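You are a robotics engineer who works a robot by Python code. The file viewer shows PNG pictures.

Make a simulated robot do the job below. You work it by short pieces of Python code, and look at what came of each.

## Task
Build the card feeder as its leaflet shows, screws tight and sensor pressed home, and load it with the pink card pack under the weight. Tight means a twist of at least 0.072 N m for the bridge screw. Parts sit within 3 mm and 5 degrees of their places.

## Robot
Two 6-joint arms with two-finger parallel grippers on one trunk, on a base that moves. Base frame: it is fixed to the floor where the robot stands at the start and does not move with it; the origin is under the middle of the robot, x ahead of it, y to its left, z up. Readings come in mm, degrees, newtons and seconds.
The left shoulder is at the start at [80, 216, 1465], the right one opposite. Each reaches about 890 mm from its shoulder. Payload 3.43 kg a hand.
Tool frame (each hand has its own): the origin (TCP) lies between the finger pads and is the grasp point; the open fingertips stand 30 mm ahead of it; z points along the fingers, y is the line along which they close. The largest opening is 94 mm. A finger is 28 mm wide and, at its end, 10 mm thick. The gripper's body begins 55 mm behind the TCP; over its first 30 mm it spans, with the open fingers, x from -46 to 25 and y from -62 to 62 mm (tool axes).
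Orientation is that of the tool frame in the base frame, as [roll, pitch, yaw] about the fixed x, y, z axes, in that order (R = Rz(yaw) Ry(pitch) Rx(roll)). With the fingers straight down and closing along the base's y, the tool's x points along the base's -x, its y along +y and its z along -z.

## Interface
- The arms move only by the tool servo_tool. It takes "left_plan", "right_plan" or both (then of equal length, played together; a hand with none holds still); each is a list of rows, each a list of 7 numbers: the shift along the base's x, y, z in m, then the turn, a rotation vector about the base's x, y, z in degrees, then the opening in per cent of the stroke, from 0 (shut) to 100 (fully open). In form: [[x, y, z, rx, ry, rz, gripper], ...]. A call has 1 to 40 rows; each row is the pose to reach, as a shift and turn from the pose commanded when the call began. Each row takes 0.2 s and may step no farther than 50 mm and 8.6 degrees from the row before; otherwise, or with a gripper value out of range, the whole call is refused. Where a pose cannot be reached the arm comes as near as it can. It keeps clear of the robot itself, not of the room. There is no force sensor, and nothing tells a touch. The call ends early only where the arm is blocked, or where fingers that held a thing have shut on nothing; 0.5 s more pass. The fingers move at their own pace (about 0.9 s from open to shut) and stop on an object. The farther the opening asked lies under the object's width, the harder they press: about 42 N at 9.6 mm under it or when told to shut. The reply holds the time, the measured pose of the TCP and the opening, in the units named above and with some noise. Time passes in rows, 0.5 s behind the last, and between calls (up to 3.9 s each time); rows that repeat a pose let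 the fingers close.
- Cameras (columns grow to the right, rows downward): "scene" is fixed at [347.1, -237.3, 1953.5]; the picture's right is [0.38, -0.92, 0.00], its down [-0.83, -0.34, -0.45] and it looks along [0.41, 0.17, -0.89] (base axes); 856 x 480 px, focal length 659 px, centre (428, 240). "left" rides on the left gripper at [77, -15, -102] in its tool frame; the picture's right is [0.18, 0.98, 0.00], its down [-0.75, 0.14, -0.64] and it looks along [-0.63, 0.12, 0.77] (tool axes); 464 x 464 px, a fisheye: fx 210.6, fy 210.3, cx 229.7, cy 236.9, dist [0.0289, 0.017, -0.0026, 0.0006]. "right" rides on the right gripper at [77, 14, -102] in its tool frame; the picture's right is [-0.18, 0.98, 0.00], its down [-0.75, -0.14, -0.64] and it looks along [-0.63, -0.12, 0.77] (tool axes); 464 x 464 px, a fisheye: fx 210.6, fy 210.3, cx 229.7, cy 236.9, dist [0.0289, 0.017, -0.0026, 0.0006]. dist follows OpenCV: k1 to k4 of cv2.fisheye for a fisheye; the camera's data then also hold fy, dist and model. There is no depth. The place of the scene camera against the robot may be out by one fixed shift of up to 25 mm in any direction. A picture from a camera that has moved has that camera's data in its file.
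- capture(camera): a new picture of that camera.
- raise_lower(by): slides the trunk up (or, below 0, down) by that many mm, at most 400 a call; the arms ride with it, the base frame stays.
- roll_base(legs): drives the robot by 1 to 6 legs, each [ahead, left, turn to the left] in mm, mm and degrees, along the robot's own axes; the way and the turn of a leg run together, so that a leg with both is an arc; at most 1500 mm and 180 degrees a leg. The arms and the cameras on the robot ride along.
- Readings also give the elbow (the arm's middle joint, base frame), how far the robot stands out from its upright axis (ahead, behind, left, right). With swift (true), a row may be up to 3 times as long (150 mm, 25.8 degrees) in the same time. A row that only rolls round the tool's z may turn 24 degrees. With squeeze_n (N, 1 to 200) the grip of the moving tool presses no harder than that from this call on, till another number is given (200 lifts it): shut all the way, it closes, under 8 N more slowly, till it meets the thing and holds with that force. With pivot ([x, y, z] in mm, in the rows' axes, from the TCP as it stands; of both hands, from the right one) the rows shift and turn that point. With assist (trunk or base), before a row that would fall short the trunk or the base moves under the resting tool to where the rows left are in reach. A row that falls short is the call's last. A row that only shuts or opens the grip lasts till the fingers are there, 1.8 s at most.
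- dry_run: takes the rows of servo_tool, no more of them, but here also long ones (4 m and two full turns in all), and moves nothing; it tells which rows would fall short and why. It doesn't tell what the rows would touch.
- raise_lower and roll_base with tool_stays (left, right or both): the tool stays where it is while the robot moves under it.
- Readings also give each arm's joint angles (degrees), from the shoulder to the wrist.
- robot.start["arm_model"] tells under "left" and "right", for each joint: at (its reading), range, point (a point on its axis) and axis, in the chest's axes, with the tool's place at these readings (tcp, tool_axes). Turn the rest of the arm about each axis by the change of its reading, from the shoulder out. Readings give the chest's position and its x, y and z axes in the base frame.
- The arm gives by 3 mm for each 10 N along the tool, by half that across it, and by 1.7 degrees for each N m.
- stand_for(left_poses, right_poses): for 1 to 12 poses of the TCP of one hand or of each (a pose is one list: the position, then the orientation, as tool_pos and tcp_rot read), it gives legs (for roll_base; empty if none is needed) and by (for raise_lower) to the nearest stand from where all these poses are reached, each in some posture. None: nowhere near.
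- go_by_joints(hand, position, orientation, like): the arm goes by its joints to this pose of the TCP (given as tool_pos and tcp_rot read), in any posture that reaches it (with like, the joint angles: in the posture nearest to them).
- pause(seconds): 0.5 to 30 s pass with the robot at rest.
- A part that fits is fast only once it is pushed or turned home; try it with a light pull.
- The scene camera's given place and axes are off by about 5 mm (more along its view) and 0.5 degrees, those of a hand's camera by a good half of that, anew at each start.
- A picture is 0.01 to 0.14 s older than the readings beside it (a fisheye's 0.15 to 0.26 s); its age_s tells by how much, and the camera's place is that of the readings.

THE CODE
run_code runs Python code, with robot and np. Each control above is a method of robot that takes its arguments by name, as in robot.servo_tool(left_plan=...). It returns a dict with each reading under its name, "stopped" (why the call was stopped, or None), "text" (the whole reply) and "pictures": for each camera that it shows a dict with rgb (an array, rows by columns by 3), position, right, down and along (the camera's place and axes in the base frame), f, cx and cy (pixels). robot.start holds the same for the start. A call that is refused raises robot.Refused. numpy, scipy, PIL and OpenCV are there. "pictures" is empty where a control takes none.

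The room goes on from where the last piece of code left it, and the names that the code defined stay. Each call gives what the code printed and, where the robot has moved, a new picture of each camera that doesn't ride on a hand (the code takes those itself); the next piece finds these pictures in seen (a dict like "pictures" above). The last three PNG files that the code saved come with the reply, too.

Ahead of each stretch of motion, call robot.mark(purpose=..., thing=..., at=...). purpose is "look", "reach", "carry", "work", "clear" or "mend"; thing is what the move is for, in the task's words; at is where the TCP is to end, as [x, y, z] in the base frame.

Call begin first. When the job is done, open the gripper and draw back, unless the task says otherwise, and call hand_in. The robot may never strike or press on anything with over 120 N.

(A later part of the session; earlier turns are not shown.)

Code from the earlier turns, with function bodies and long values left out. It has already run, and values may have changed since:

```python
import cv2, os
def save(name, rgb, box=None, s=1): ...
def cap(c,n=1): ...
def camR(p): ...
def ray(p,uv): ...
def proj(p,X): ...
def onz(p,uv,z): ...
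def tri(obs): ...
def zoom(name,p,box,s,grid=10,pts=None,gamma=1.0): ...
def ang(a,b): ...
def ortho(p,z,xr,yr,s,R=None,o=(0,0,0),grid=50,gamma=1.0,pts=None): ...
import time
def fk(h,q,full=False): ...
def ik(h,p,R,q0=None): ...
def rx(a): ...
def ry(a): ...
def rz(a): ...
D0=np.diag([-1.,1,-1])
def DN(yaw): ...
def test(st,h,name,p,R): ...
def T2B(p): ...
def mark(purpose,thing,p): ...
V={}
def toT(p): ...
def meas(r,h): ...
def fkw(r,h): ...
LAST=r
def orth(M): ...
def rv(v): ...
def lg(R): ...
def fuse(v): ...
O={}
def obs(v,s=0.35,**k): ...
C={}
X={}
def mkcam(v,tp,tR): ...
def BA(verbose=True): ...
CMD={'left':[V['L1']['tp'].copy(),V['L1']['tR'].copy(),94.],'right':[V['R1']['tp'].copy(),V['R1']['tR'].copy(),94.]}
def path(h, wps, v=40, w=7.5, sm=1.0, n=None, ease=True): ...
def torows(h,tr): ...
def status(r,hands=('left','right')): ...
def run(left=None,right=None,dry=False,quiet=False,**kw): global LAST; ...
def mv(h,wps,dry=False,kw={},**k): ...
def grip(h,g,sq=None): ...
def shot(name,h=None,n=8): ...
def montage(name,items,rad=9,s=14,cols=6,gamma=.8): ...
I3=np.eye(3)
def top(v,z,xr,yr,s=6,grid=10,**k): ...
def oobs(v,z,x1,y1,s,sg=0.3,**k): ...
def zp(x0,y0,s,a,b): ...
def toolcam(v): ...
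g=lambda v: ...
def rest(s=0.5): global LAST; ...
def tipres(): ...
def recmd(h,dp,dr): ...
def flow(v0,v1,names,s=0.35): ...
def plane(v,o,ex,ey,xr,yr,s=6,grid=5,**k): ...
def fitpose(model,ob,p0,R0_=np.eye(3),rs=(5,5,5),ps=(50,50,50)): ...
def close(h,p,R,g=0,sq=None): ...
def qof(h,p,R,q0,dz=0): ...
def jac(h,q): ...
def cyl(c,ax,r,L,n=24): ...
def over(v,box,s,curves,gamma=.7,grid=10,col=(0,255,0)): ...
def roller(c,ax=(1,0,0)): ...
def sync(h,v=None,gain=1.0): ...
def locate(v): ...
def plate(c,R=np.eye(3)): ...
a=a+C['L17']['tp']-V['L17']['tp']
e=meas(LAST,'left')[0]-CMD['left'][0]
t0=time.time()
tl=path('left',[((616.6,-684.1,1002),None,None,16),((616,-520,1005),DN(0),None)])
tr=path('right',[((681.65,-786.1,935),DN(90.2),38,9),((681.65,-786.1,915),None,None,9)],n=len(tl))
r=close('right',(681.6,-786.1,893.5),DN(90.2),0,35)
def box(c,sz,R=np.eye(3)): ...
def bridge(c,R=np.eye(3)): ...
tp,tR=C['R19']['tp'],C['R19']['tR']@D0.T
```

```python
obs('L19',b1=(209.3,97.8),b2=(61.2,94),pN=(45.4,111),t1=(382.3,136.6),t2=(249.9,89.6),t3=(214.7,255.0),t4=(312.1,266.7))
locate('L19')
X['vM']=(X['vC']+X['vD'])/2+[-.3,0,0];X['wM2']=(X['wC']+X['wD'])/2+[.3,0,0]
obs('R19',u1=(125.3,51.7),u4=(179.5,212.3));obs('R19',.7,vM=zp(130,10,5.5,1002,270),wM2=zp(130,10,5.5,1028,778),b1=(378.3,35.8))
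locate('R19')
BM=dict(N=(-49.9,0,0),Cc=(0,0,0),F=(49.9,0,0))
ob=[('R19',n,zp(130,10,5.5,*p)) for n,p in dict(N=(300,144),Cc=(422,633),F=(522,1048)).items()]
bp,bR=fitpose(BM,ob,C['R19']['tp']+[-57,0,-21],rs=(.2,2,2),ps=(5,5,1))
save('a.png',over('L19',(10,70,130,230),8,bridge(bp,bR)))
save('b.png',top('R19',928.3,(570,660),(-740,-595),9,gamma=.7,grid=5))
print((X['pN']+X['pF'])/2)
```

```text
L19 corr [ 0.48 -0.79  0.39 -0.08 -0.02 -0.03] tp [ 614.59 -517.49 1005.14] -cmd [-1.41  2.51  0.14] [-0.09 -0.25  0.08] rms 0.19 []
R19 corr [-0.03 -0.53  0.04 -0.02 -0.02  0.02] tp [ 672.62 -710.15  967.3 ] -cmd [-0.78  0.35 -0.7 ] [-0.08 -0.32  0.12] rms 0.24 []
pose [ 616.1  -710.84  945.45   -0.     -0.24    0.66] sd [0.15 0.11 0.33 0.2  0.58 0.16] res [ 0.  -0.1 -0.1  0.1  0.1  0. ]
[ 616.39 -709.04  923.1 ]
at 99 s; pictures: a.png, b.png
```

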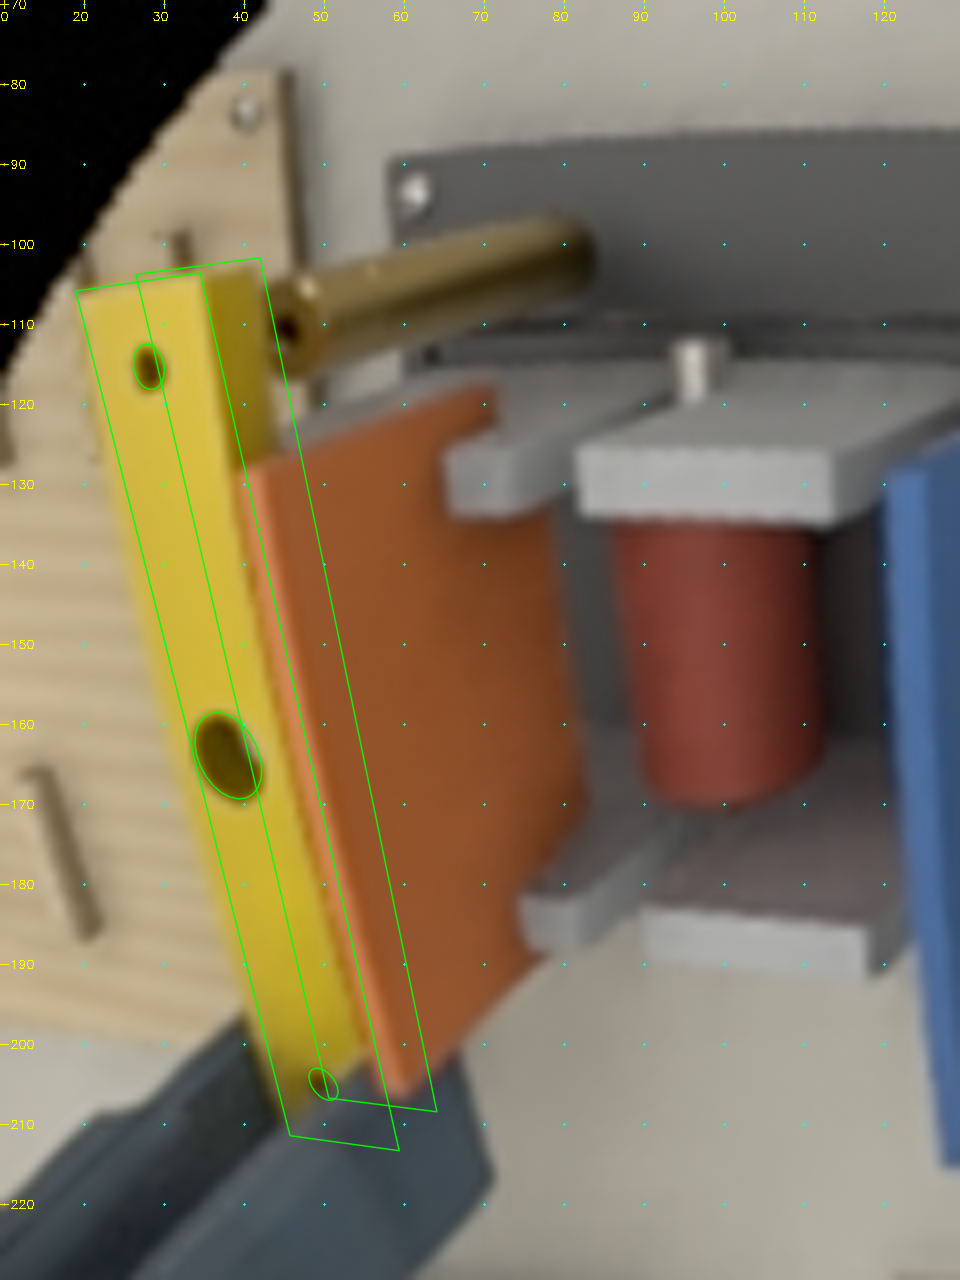

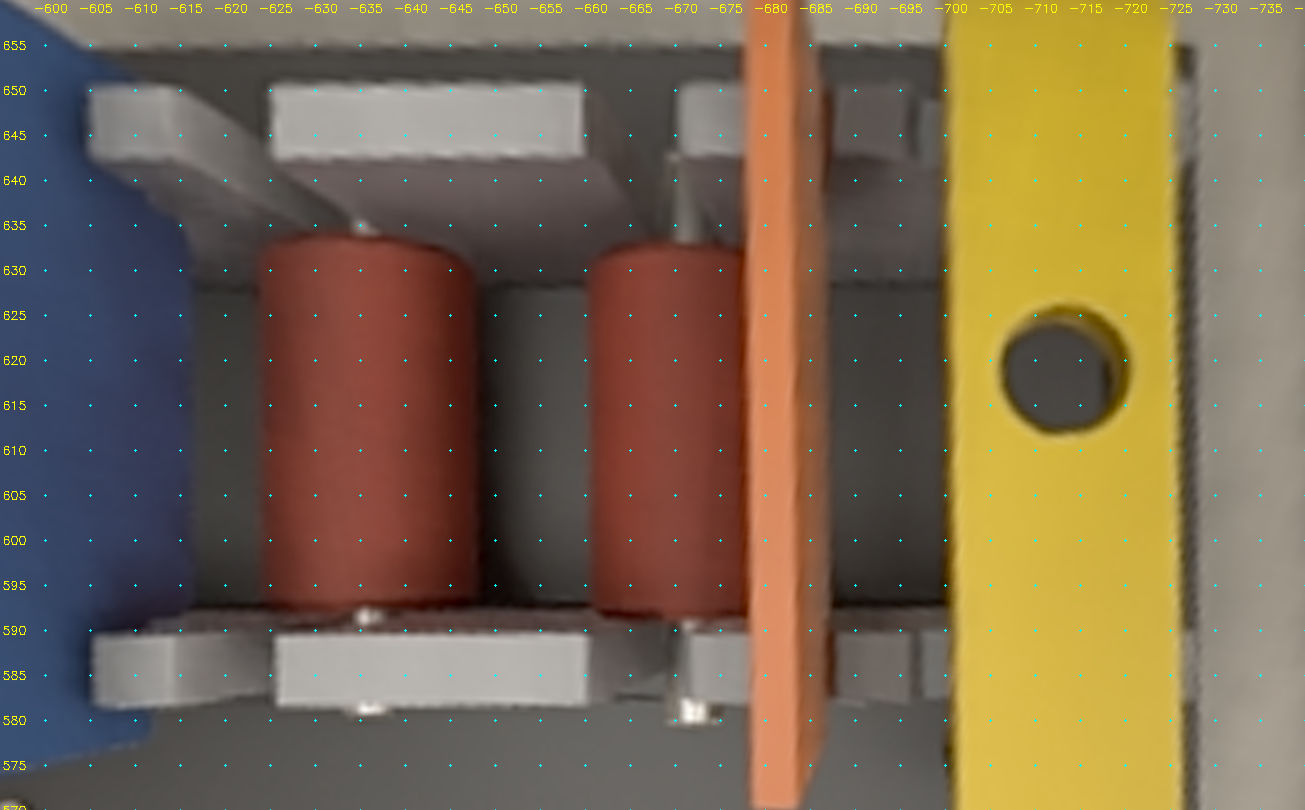

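```python
def patch(v,P,rad,s=4):
    return ortho(C[v],P[2],(P[0]-rad,P[0]+rad),(P[1]-rad,P[1]+rad),s,R=I3,grid=0)[:int(2*rad*s),:int(2*rad*s)].astype(np.float32)
def match(v0,v1,P0,P1=None,rad=5,sr=3,s=4):
    P1=P0 if P1 is None else P1
    a=patch(v0,P0,rad,s);b=patch(v1,P1,rad+sr,s);m=cv2.matchTemplate(b,a,cv2.TM_CCOEFF_NORMED);i,j=np.unravel_index(m.argmax(),m.shape)
    if not(0<i<m.shape[0]-1 and 0<j<m.shape[1]-1): return None,0
    di=(m[i-1,j]-m[i+1,j])/(2*(m[i-1,j]-2*m[i,j]+m[i+1,j]));dj=(m[i,j-1]-m[i,j+1])/(2*(m[i,j-1]-2*m[i,j]+m[i,j+1]))
    return np.array(P1)-np.array([(i+di)/s-sr,(j+dj)/s-sr,0]),m.max()
def track(v0,v1,names,rad=5,thr=.75,sg=.35):
    for n in names:
        Q,sc=match(v0,v1,X[n],rad=rad)
        if sc>thr: O[(v1,n)]=(proj(C[v1],Q),sg)
        else: print('lost',n,round(float(sc),2))
    locate(v1)
X['k1']=np.array([586,-626,928.3]);X['k2']=np.array([586,-660,928.3]);X['k3']=np.array([646.6,-625.5,928.3]);X['k4']=np.array([646.6,-659.5,928.3])
inh=((bp-C['R19']['tp'])@C['R19']['tR'],C['R19']['tR'].T@bR)
def held(v): return C[v]['tp']+C[v]['tR']@inh[0],C[v]['tR']@inh[1]
p,R,_=CMD['right']
mv('right',[(p+[.3,1.53,-5],rz(-.27)@ry(.2)@R,None,2.5)],sm=.5)
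rest();status(LAST,['right']);shot('R20');shot('L20')
track('R19','R20',['u1','k1','k2','k3','k4'],rad=6);track('L19','L20',['b1','b2','t1','t2','t4'])
a,B=held('R20');print(a,lg(B))
save('a.png',over('L20',(10,70,130,230),8,bridge(a,B)))
```

```text
t 100.5 rows 4
  right cmd [ 673.7  -708.97  963.  ] err [ 0.61  0.45 -0.9 ] [-0.   -0.1   0.27] gap 20.8 q [-0.8, 6.0, 0.0, 101.3, 0.0, -107.5, 0.4] chest 1464.1
  right cmd [ 673.7  -708.97  963.  ] err [ 0.75  0.47 -0.7 ] [-0.   -0.1   0.27] gap 20.8 q [-0.8, 6.0, 0.0, 101.3, 0.0, -107.5, 0.4] chest 1464.1
R20 fused-cmd [ 0.52  0.9  -1.1 ] [ 0.   -0.05  0.33]
L20 fused-cmd [-1.82  3.32 -0.24] [-0.01 -0.23  0.1 ]
R20 corr [-0.14 -0.82  0.01 -0.   -0.01  0.03] tp [ 674.09 -708.89  961.91] -cmd [ 0.39  0.08 -1.09] [ 0.   -0.06  0.36] rms 0.06 []
L20 corr [ 0.4  -0.91  0.3  -0.04 -0.01 -0.02] tp [ 614.58 -517.6  1005.05] -cmd [-1.42  2.4   0.05] [-0.05 -0.24  0.09] rms 0.05 []
[ 617.39 -709.53  940.52] [0.08 0.23 0.64]
at 101 s; pictures: scene, a.png
```

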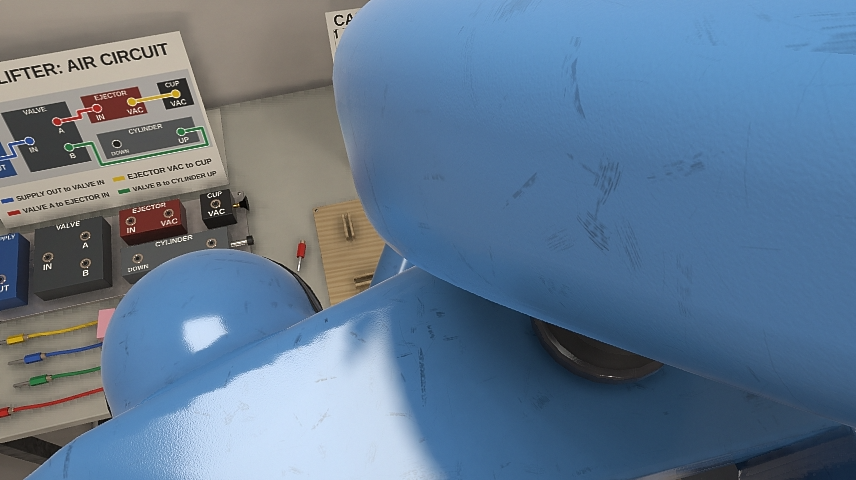

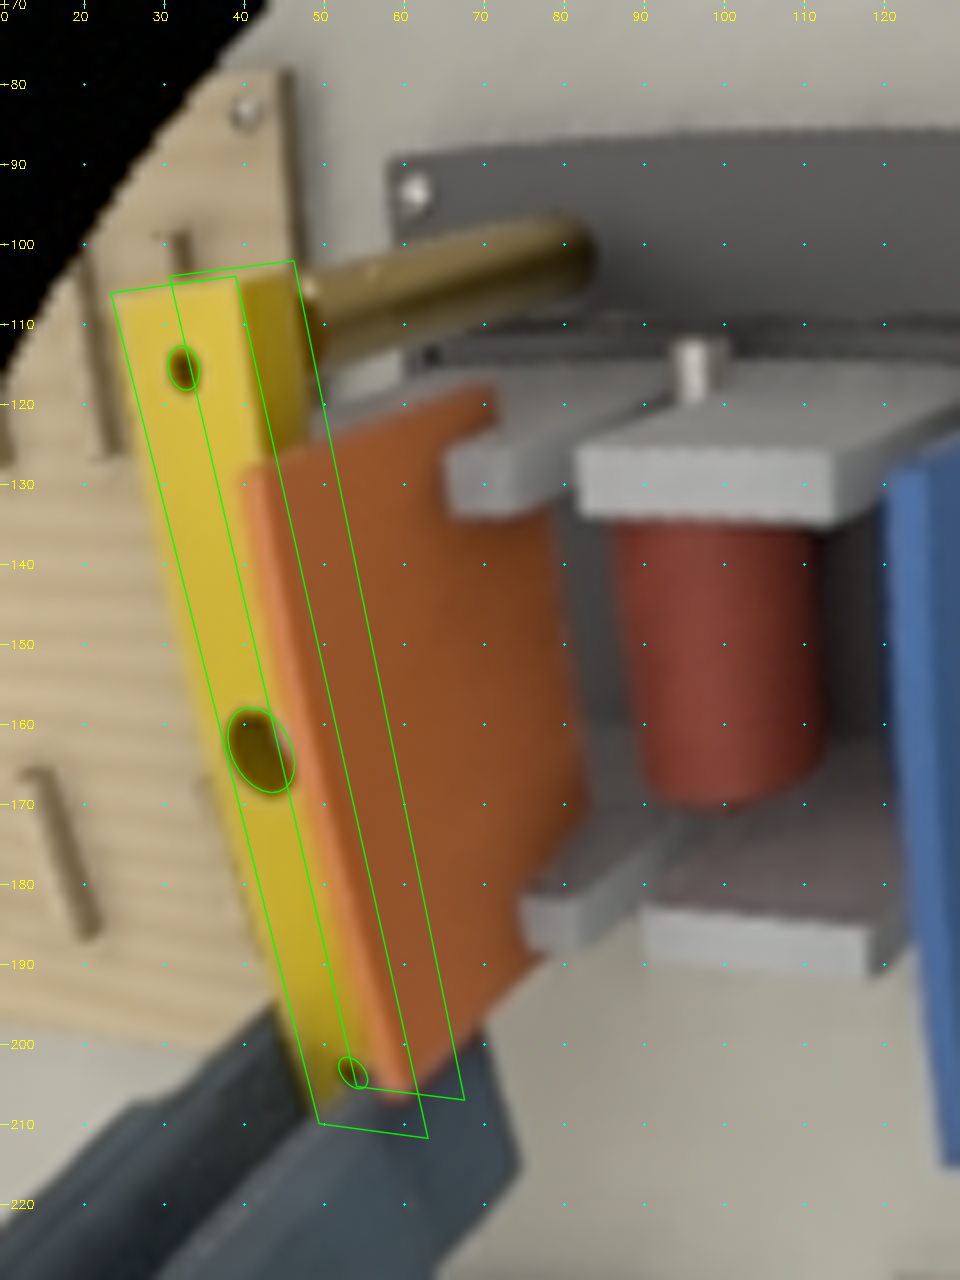

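```python
p,R,_=CMD['right']
mv('right',[(p+[-.7,.2,-1.5],rz(-.15)@R,None,2),(p+[-.7,.2,-6.6],None,None,2.5)],sm=.5)
rest();status(LAST,['right']);shot('R21');shot('L21')
track('R19','R21',['u1','k1','k2','k3','k4'],rad=6);track('L19','L21',['b1','b2','t1','t2','t4'])
a,B=held('R21');print(a,lg(B))
save('a.png',np.hstack([over('L21',(10,70,130,230),7,bridge(a,B)),over('R21',(150,5,290,229),5,bridge(a,B))]))
```

```text
t 101.8 rows 4
  right cmd [ 673.   -708.77  956.4 ] err [ 0.18 -0.79 -0.7 ] [-0.1   0.    0.02] gap 20.8 q [-0.9, 5.7, 0.0, 100.6, 0.0, -106.5, 0.9] chest 1464.1
  right cmd [ 673.   -708.77  956.4 ] err [ 0.04 -0.81 -0.9 ] [-0.1   0.    0.02] gap 20.8 q [-0.9, 5.6, 0.0, 100.6, 0.0, -106.4, 0.9] chest 1464.1
R21 fused-cmd [ 0.32 -0.01 -0.33] [-0.07 -0.07  0.04]
L21 fused-cmd [-1.89  3.3  -0.24] [-0.01 -0.23  0.1 ]
R21 corr [-0.43  0.25 -0.3   0.01 -0.02  0.03] tp [ 672.88 -708.53  955.78] -cmd [-0.12  0.24 -0.62] [-0.05 -0.09  0.07] rms 0.08 []
L21 corr [ 0.46 -0.93  0.3  -0.04 -0.01 -0.01] tp [ 614.57 -517.62 1005.06] -cmd [-1.43  2.38  0.06] [-0.05 -0.24  0.09] rms 0.06 []
[ 616.2  -708.75  934.35] [0.03 0.19 0.2 ]
at 102 s; pictures: scene, a.png
```

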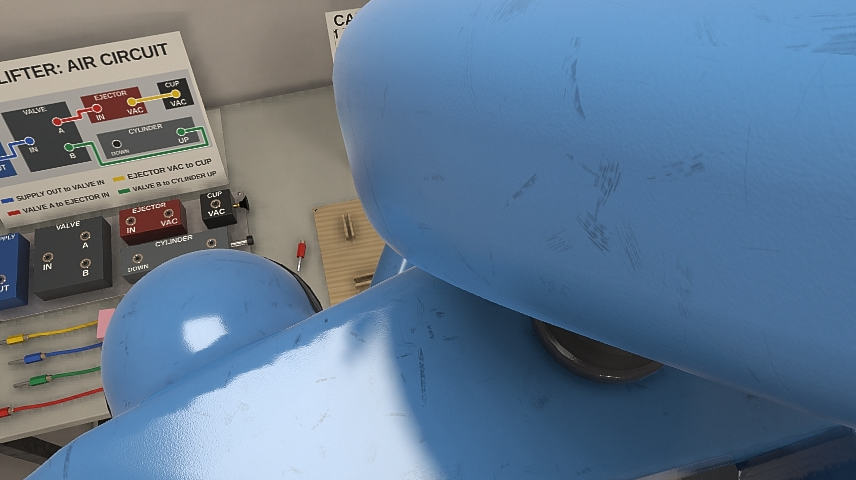

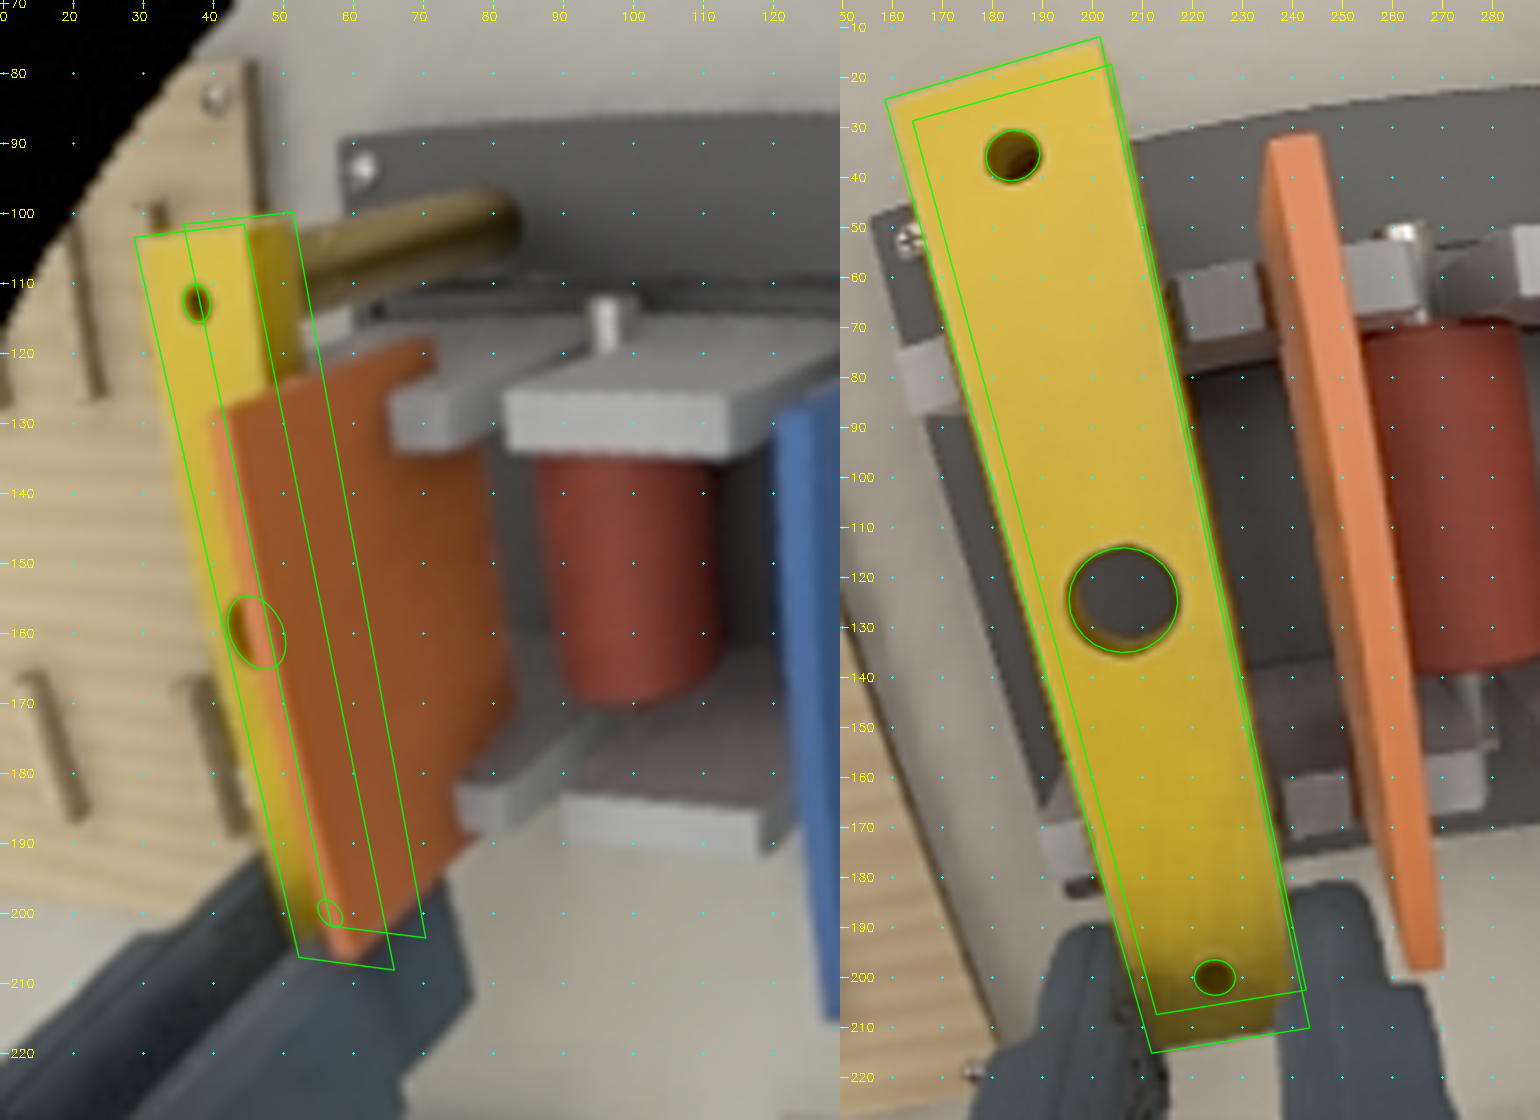

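```python
p,R,_=CMD['right']
mv('right',[(p+[.2,-.2,-1.6],None,None,1.5)],sm=.3)
mark('clear','bridge',(673,-709,990))
grip('right',28)
p,R,_=CMD['right']
mv('right',[(p+[1.5,0,10],None,None,8),(p+[1.5,-1,30],None,None,14)],sm=.7)
rest();shot('R22');shot('L22')
montage('b.png',[('R22',n) for n in ('b1','b2','b3','u1','u4')]+[('R22',proj(C['R22'],X[n]+[0,0,10])) for n in ('pN','pF')])
save('a.png',np.hstack([over('L22',(10,70,130,230),7,bridge((616.39,-709.04,933.1),rz(.39))),over('R22',(150,5,290,229),5,bridge((616.39,-709.04,933.1),rz(.39)))]))
```

```text
t 102.9 rows 2
  right cmd [ 673.2  -708.97  954.8 ] err [-0.05  1.91 -0.6 ] [-0.1   0.    0.02] gap 20.8 q [-1.0, 5.7, 0.0, 100.3, 0.0, -106.3, 1.0] chest 1464.2
t 103.9 rows 1
  right cmd [ 673.2  -708.97  954.8 ] err [ 0.27  0.82 -1.  ] [-0.2   0.1   0.02] gap 27.7 q [-1.0, 5.7, 0.0, 100.1, -0.1, -106.1, 1.0] chest 1464.1
t 105.4 rows 5
  right cmd [ 674.7  -709.97  984.8 ] err [-0.26 -1.25 -0.4 ] [-0.2   0.    0.02] gap 27.7 q [-0.7, 6.8, 0.0, 104.4, -0.1, -111.4, 0.7] chest 1464.1
R22 fused-cmd [ 0.04 -0.84 -0.74] [-0.13  0.04  0.05]
L22 fused-cmd [-1.89  3.3  -0.24] [-0.01 -0.23  0.1 ]
at 106 s; pictures: scene, b.png, a.png
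```

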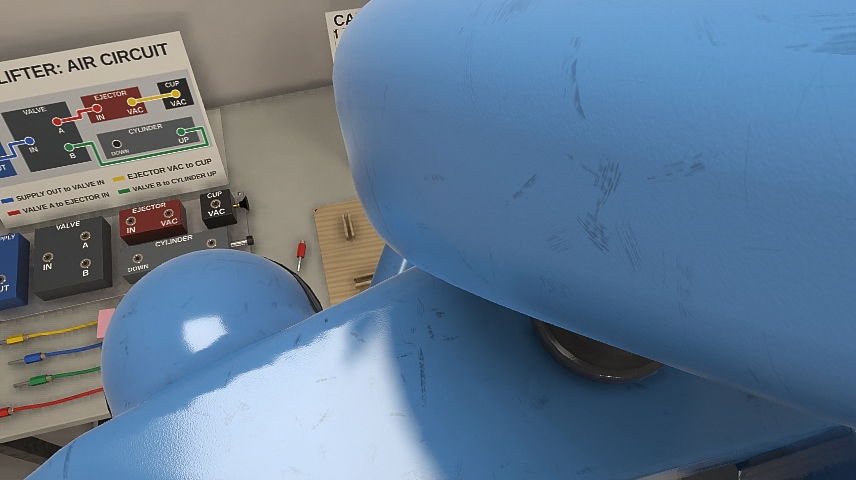

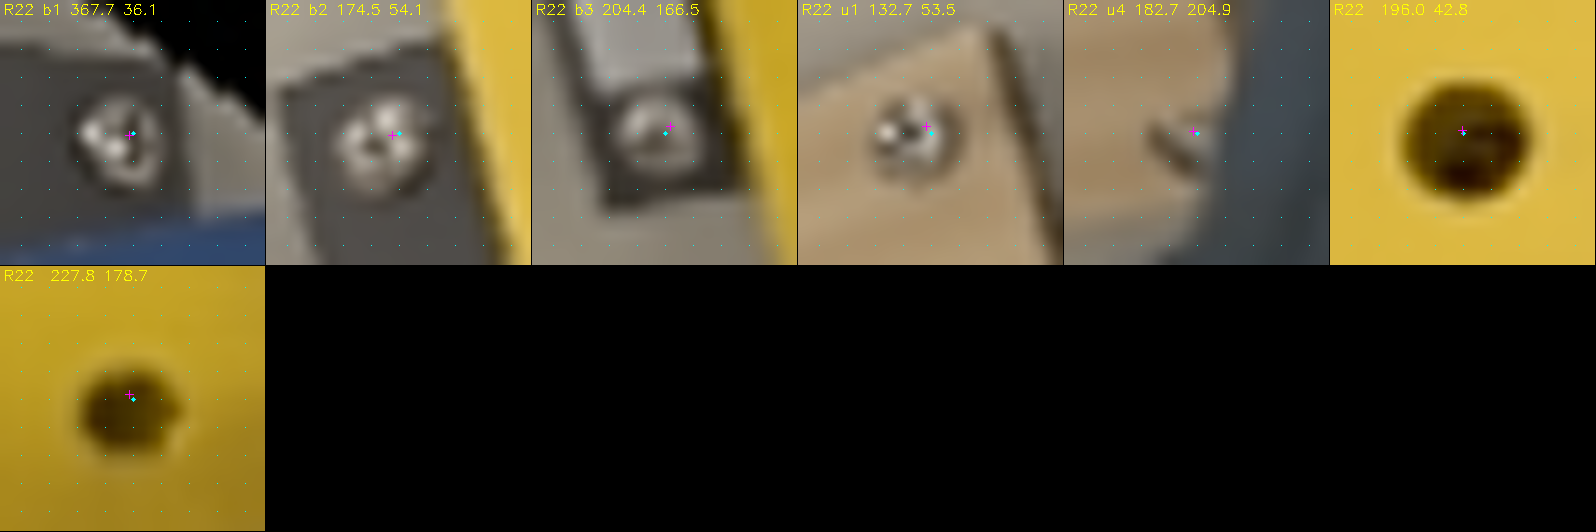

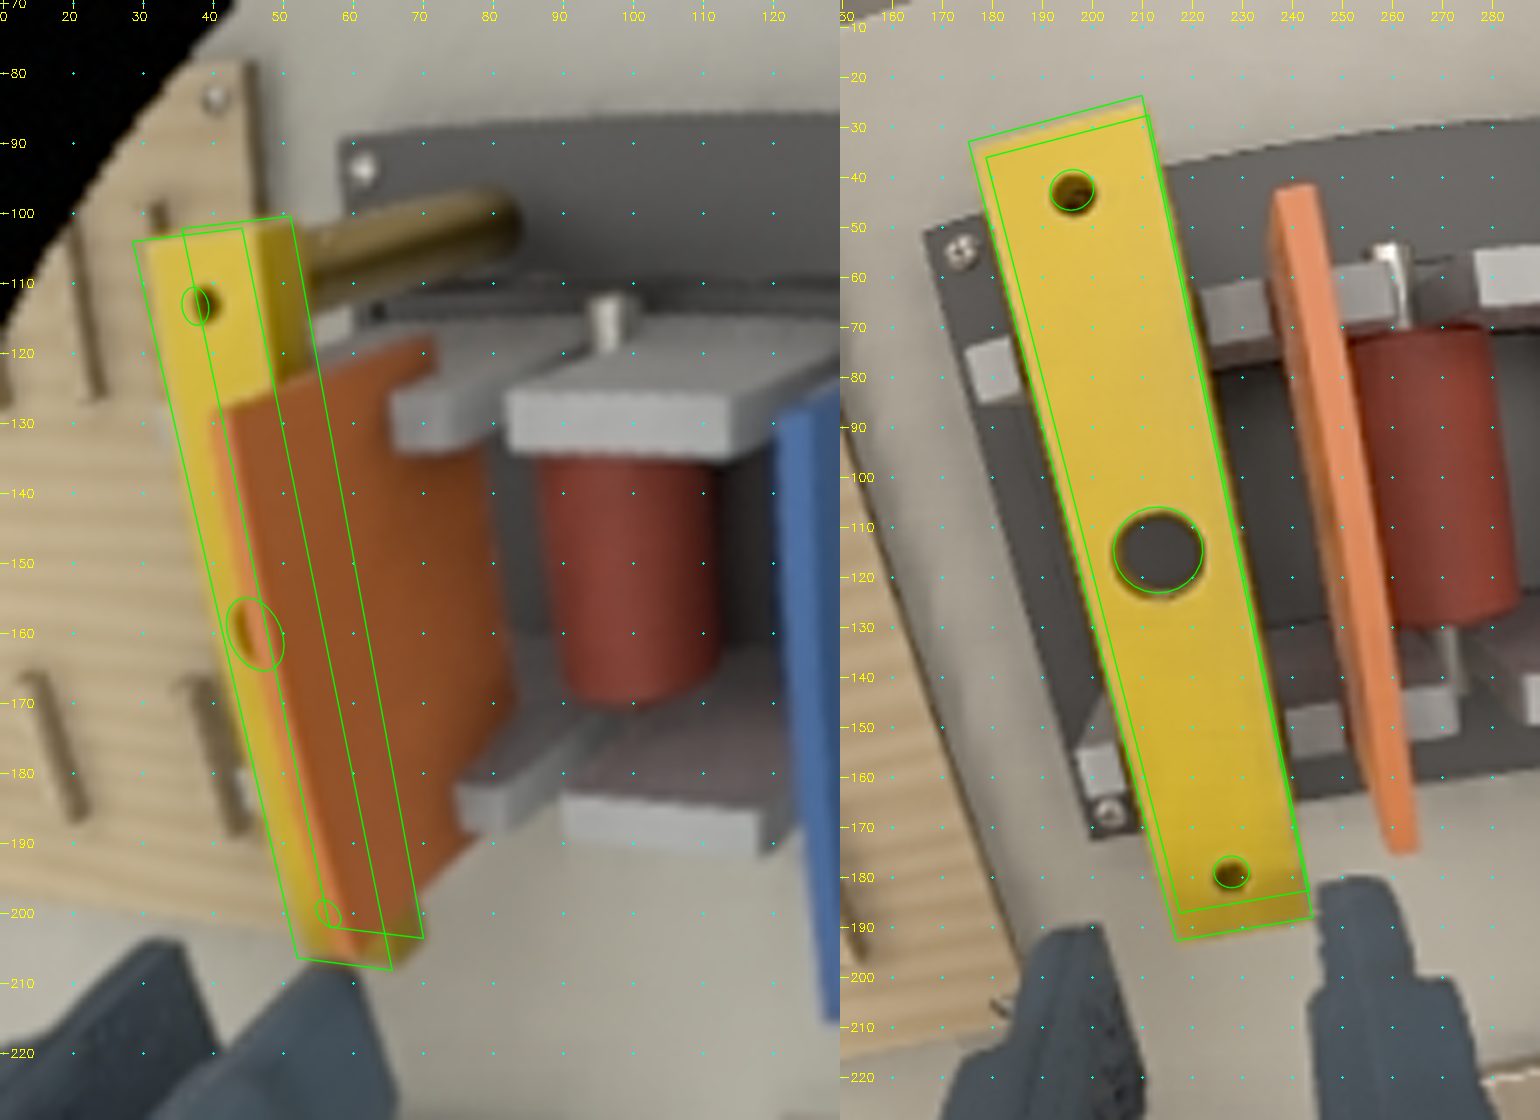

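```python
obs('R22',b1=(367,36.6),b2=(173.8,54.7),b3=(203.5,167.2),u1=(131.8,54.4),u4=(182.1,205.6),hN=(196.2,43.7),hF=(227.6,179.9),hC=zp(150,5,5,1158-840,554))
track('L19','L22',['b1','b2','t1','t2','t4'])
obs('L22',hN=zp(10,70,7,206,304))
for k in [k for k in O if k[0] in('R20','R21','L20','L21')]: del O[k]
BA(False)
print({n:X[n] for n in ('hN','pN','pF','sN','sF')})
for n in ('hN','hF','hC'): print(n,onz(C['R22'],O[('R22',n)][0],933.1))
print(C['R22']['tp']-CMD['right'][0])
cs=sum([cyl(X[n]+[0,0,dz],(0,0,1),2.6,0) for n in ('pN','pF') for dz in (0,10)],[])
save('a.png',np.hstack([over('R22',(184,32,209,57),30,cs,gamma=.45,grid=0),zoom(None,V['R22'],(184,32,209,57),30,grid=0,gamma=.45)]))
save('b.png',np.hstack([top(v,923.1,(556,577),(-720,-699),24,gamma=.7,grid=2) for v in ('R13','R1','L17')]))
```

```text
L22 corr [ 0.43 -0.89  0.29 -0.04 -0.01 -0.02] tp [ 614.54 -517.58 1005.05] -cmd [-1.46  2.42  0.05] [-0.05 -0.25  0.08] rms 0.06 []
HE L [-1.7   3.17 -2.13 -0.18 -0.11 -0.3 ] [0.27 0.24 0.32 0.06 0.07 0.07] 
HE R [-2.79  2.24  3.22  0.11 -0.25  0.2 ] [0.31 0.25 0.31 0.07 0.09 0.07] cost 86.9 484
{'hN': array([ 566.79, -708.6 ,  932.91]), 'pN': array([ 566.68, -709.37,  923.03]), 'pF': array([ 666.1 , -708.71,  923.06]), 'sN': array([ 567.62, -933.18,  874.73]), 'sF': array([ 612.11, -933.04,  874.64])}
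hN [ 566.87 -708.57  933.1 ]
hF [ 666.52 -708.22  933.1 ]
hC [ 616.38 -708.36  933.1 ]
[-0.38 -0.1  -0.93]
at 106 s; pictures: a.png, b.png
```

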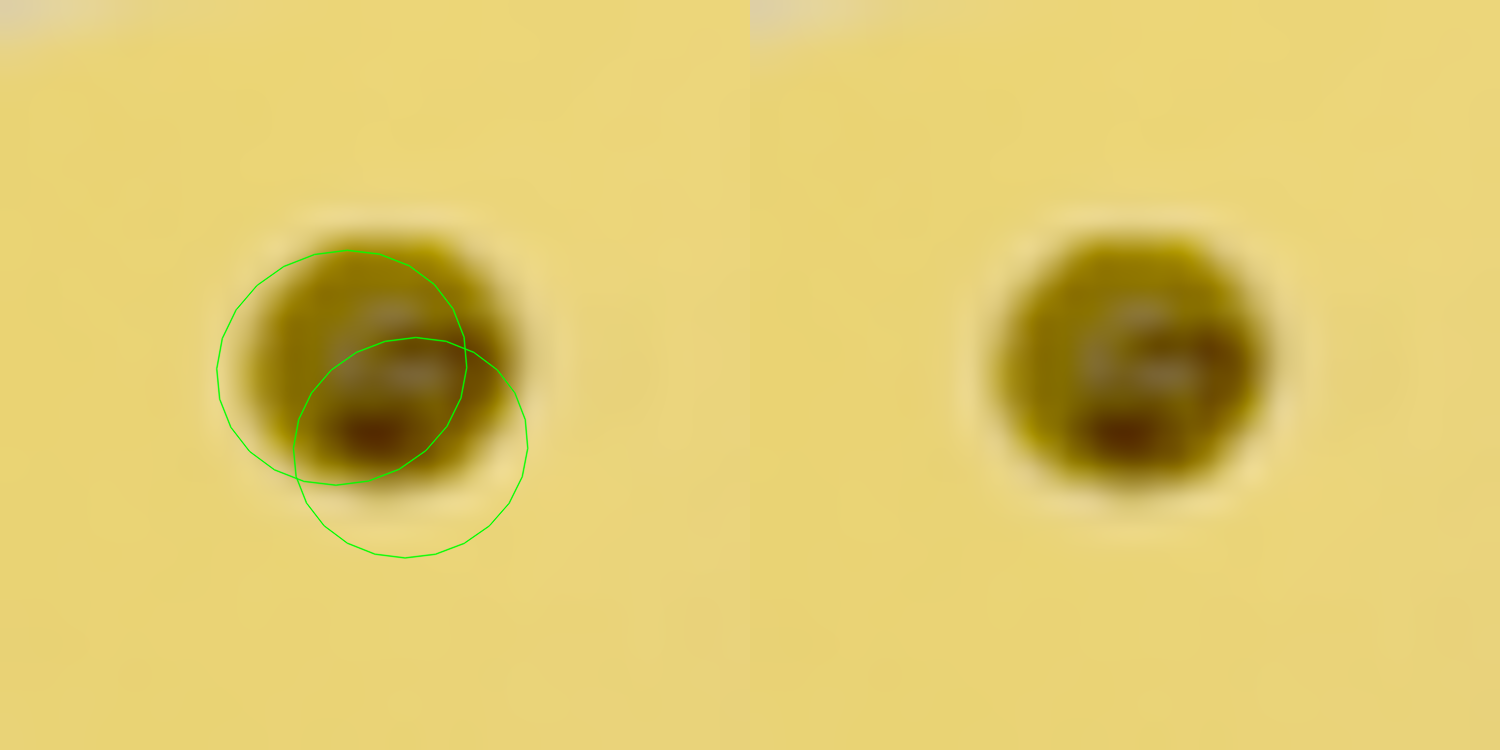

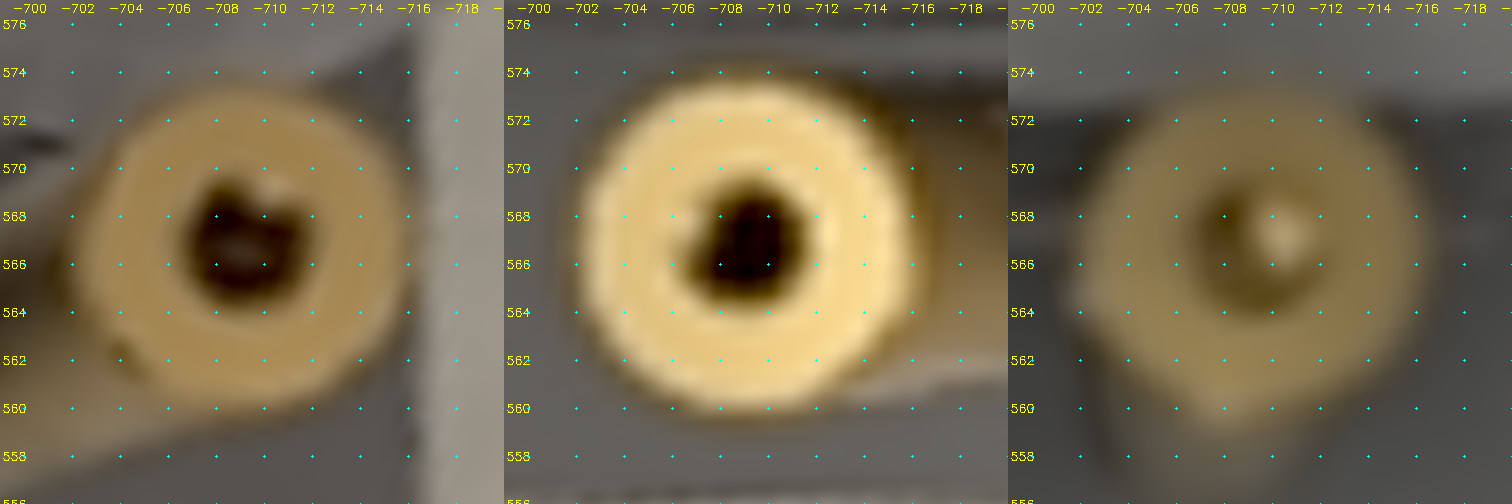

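```python
sync('right','R22')
mark('reach','bridge screw',(567.6,-933.2,898.5))
mv('right',[((660,-750,988),DN(15),None),((572,-925,960),DN(90),20),((567.6,-932,940),None,None,18),((567.6,-932,912),None,None,11)])
rest();status(LAST,['right']);shot('R23',n=16)
def screw(c,ax=(0,0,1),L=16,hh=5): 
    c=np.array(c,float);ax=np.array(ax,float);return cyl(c-ax*hh/2,ax,4.25,hh)+cyl(c-ax*(hh+L),ax,2.5,0)
save('a.png',np.hstack([over('R23',(150,150,260,225),7,screw(X['sN'])+screw(X['sF'])),zoom(None,V['R23'],(150,150,260,225),7,gamma=.8,grid=0)]))
montage('b.png',[('R23',n) for n in ('u2','u3','sen','sN','sF','u1')])
save('c.png',V['R23']['rgb'],None,2)
```

```text
t 109.8 rows 18
  right cmd [ 567.6 -932.   912. ] err [1.12 0.99 0.6 ] [-0.   0.1  0.1] gap 21.8 q [37.6, 0.0, 0.0, 99.3, -0.1, -99.5, -127.6] chest 1464.1
  right cmd [ 567.6 -932.   912. ] err [1.26 1.01 0.8 ] [-0.   0.1  0.2] gap 21.8 q [37.6, 0.0, 0.0, 99.4, -0.1, -99.5, -127.6] chest 1464.1
R23 fused-cmd [0.38 0.85 0.53] [-0.01  0.11  0.15]
at 110 s; pictures: scene, a.png, b.png, c.png
```

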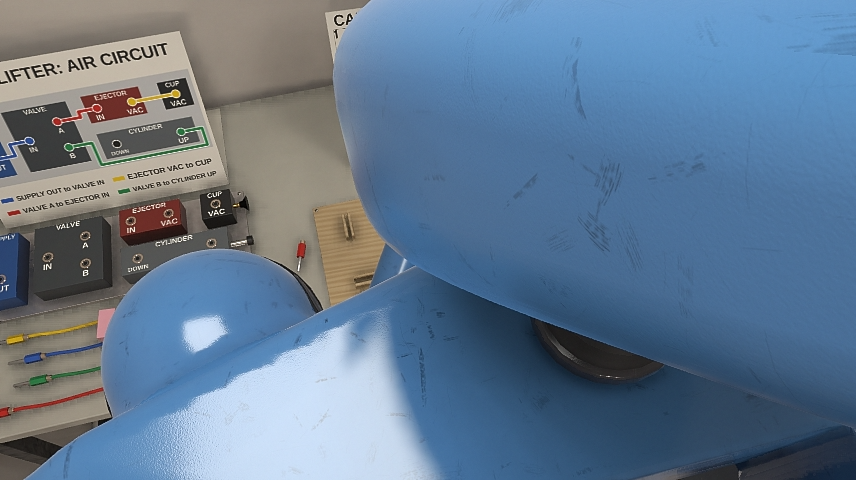

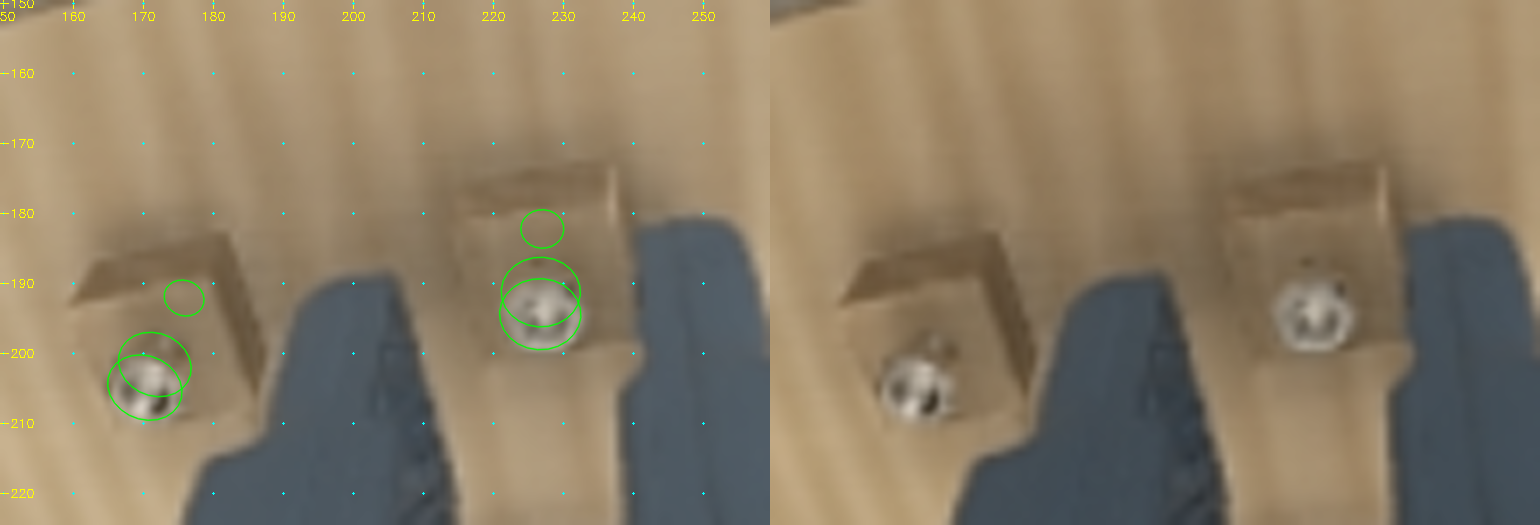

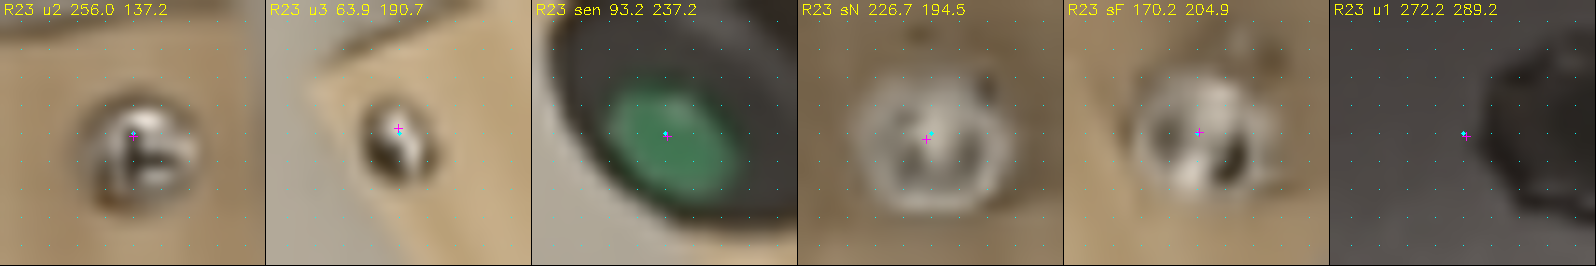

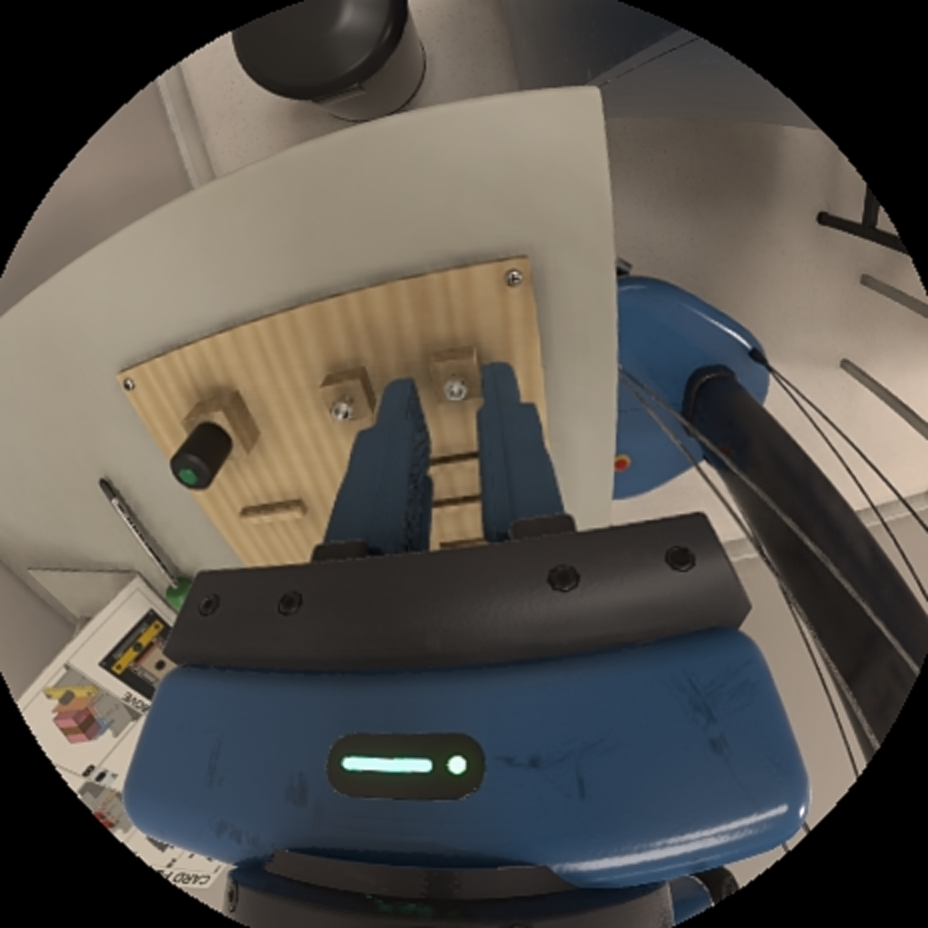

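```python
obs('R23',u2=(256.3,138.3),u3=(64,191.7),sen=(93.6,237.9),sN=(227.1,194.9),sF=(170.3,205.2),blk=zp(150,150,7,220,262),blk2=zp(150,150,7,68,305))
obs('R15',blk=zp(275,40,15,490,120),blk2=zp(275,40,15,150,130))
BA(False)
print({n:X[n] for n in ('sN','sF','sen','blk','blk2')},C['R23']['tp'])
print(onz(C['R23'],O[('R23','sN')][0],X['sN'][2]))
save('a.png',np.vstack([np.hstack([over(v,b,14,screw(X['sN'])+screw(X['sF']),grid=0),zoom(None,V[v],b,14,gamma=.8,grid=0)]) for v,b in (('R19',(5,125,60,180)),('R10',(90,185,145,245)))]))
```

```text
HE L [-1.69  3.16 -2.19 -0.18 -0.1  -0.3 ] [0.27 0.24 0.32 0.06 0.07 0.06] 
HE R [-2.71  2.18  3.26  0.08 -0.26  0.22] [0.3  0.24 0.31 0.07 0.08 0.06] cost 88.3 496
{'sN': array([ 567.51, -933.06,  874.57]), 'sF': array([ 612.08, -932.99,  874.45]), 'sen': array([ 676.59, -932.37,  898.5 ]), 'blk': array([ 602.62, -941.72,  863.93]), 'blk2': array([ 620.67, -941.64,  866.57])} [ 568.04 -931.4   912.38]
[ 567.43 -933.06  874.57]
at 110 s; pictures: a.png
```

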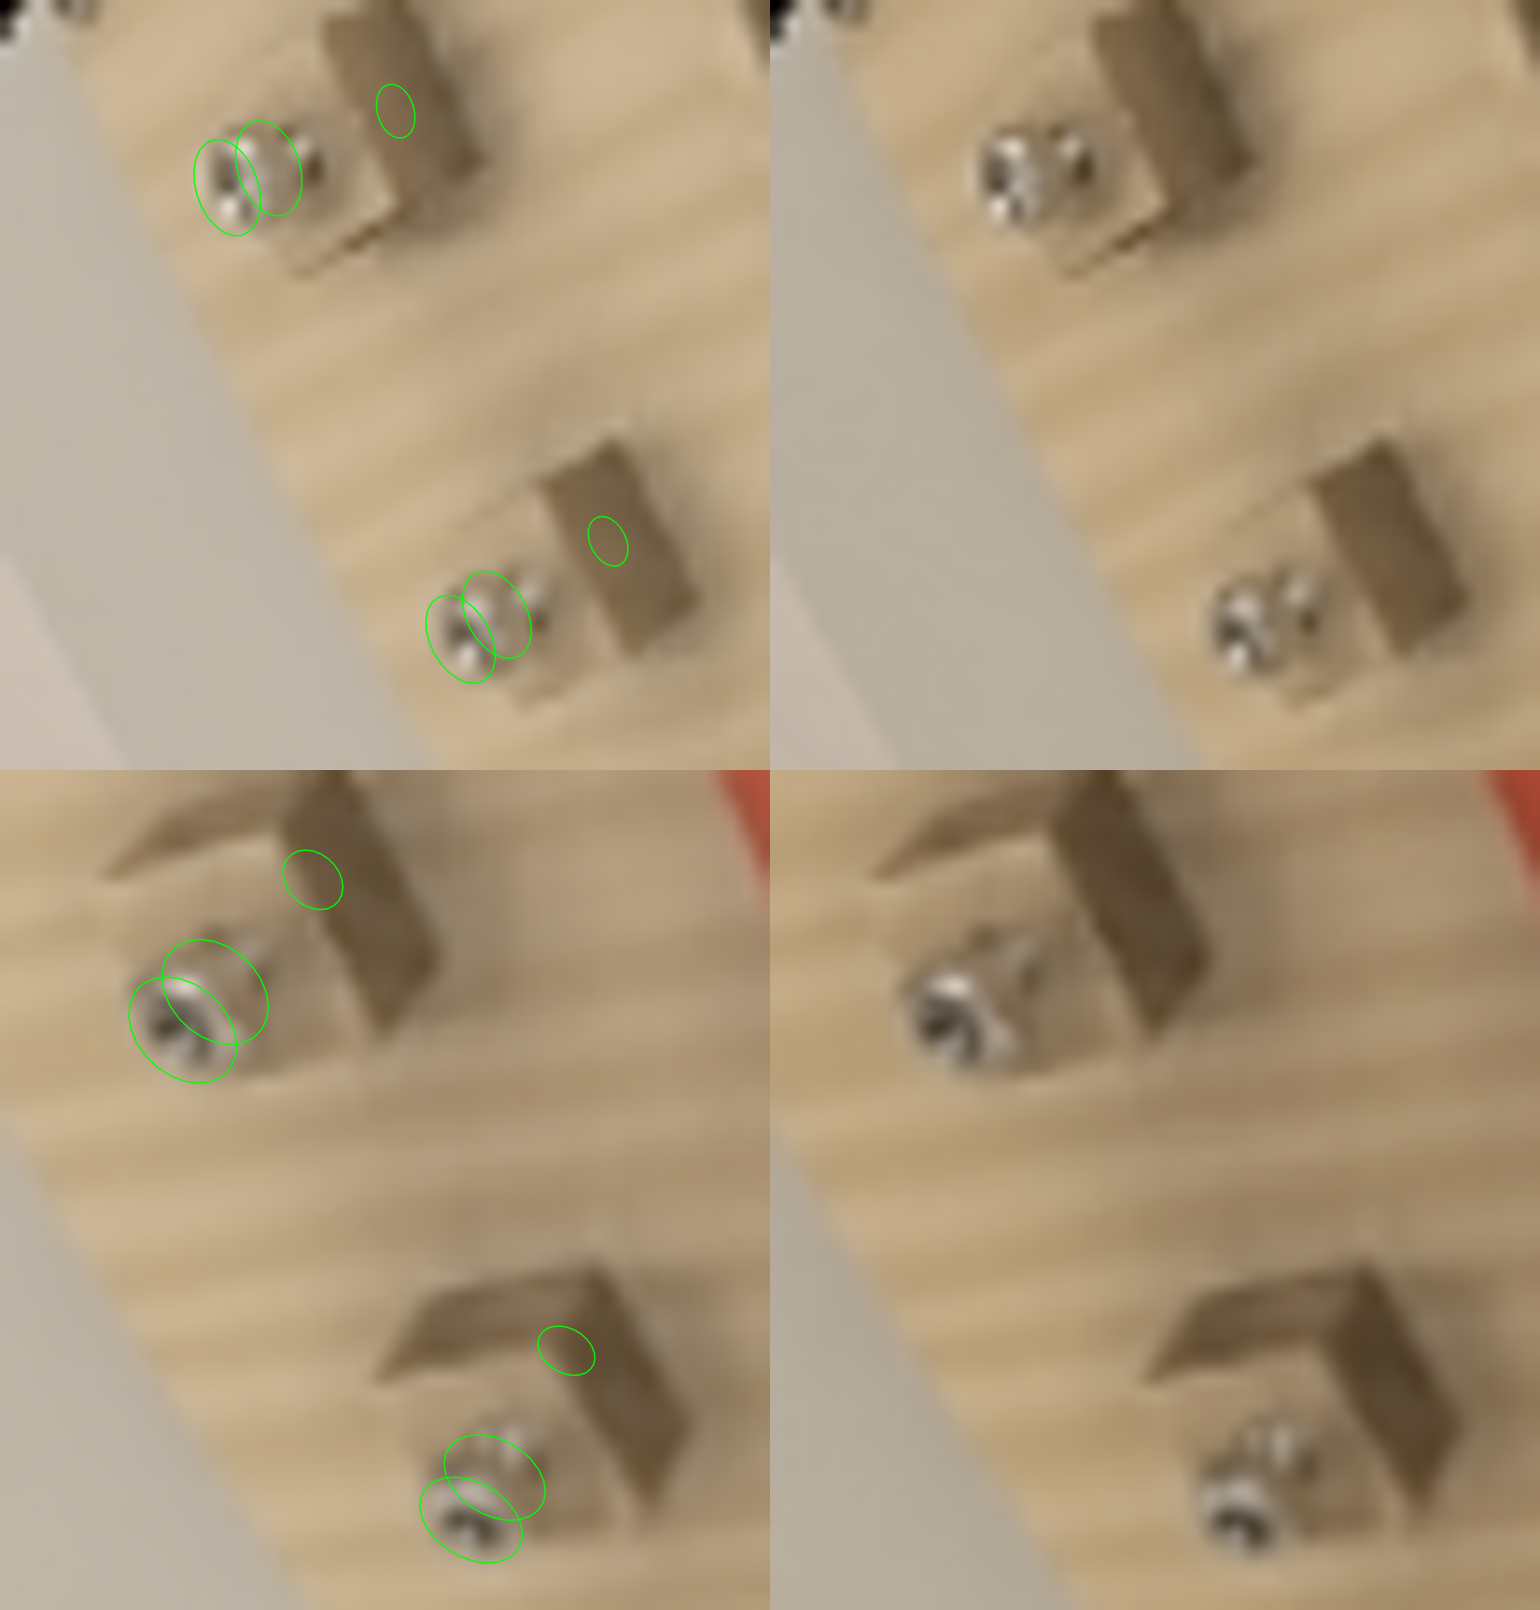

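```python
sync('right','R23')
mv('right',[((567.45,-933.06,907),DN(90),None,4),((567.45,-933.06,899.3),None,None,4)],sm=.5)
rest();shot('R24')
track('R23','R24',['u2','u3','sen','sN','sF'])
```

```text
t 111.7 rows 5
  right cmd [ 567.45 -933.06  899.3 ] err [-0.69  0.38  0.7 ] [-0.   0.1  0.2] gap 21.8 q [37.8, 0.0, 0.0, 97.0, -0.1, -97.1, -127.8] chest 1464.1
R24 fused-cmd [-0.42  0.56  0.19] [-0.    0.08  0.05]
lost sN 0.47
R24 corr [ 0.15 -0.28 -0.14 -0.   -0.    0.03] tp [ 567.18 -932.78  899.35] -cmd [-0.27  0.28  0.05] [-0.01  0.08  0.08] rms 0.11 []
at 112 s; pictures: scene
```

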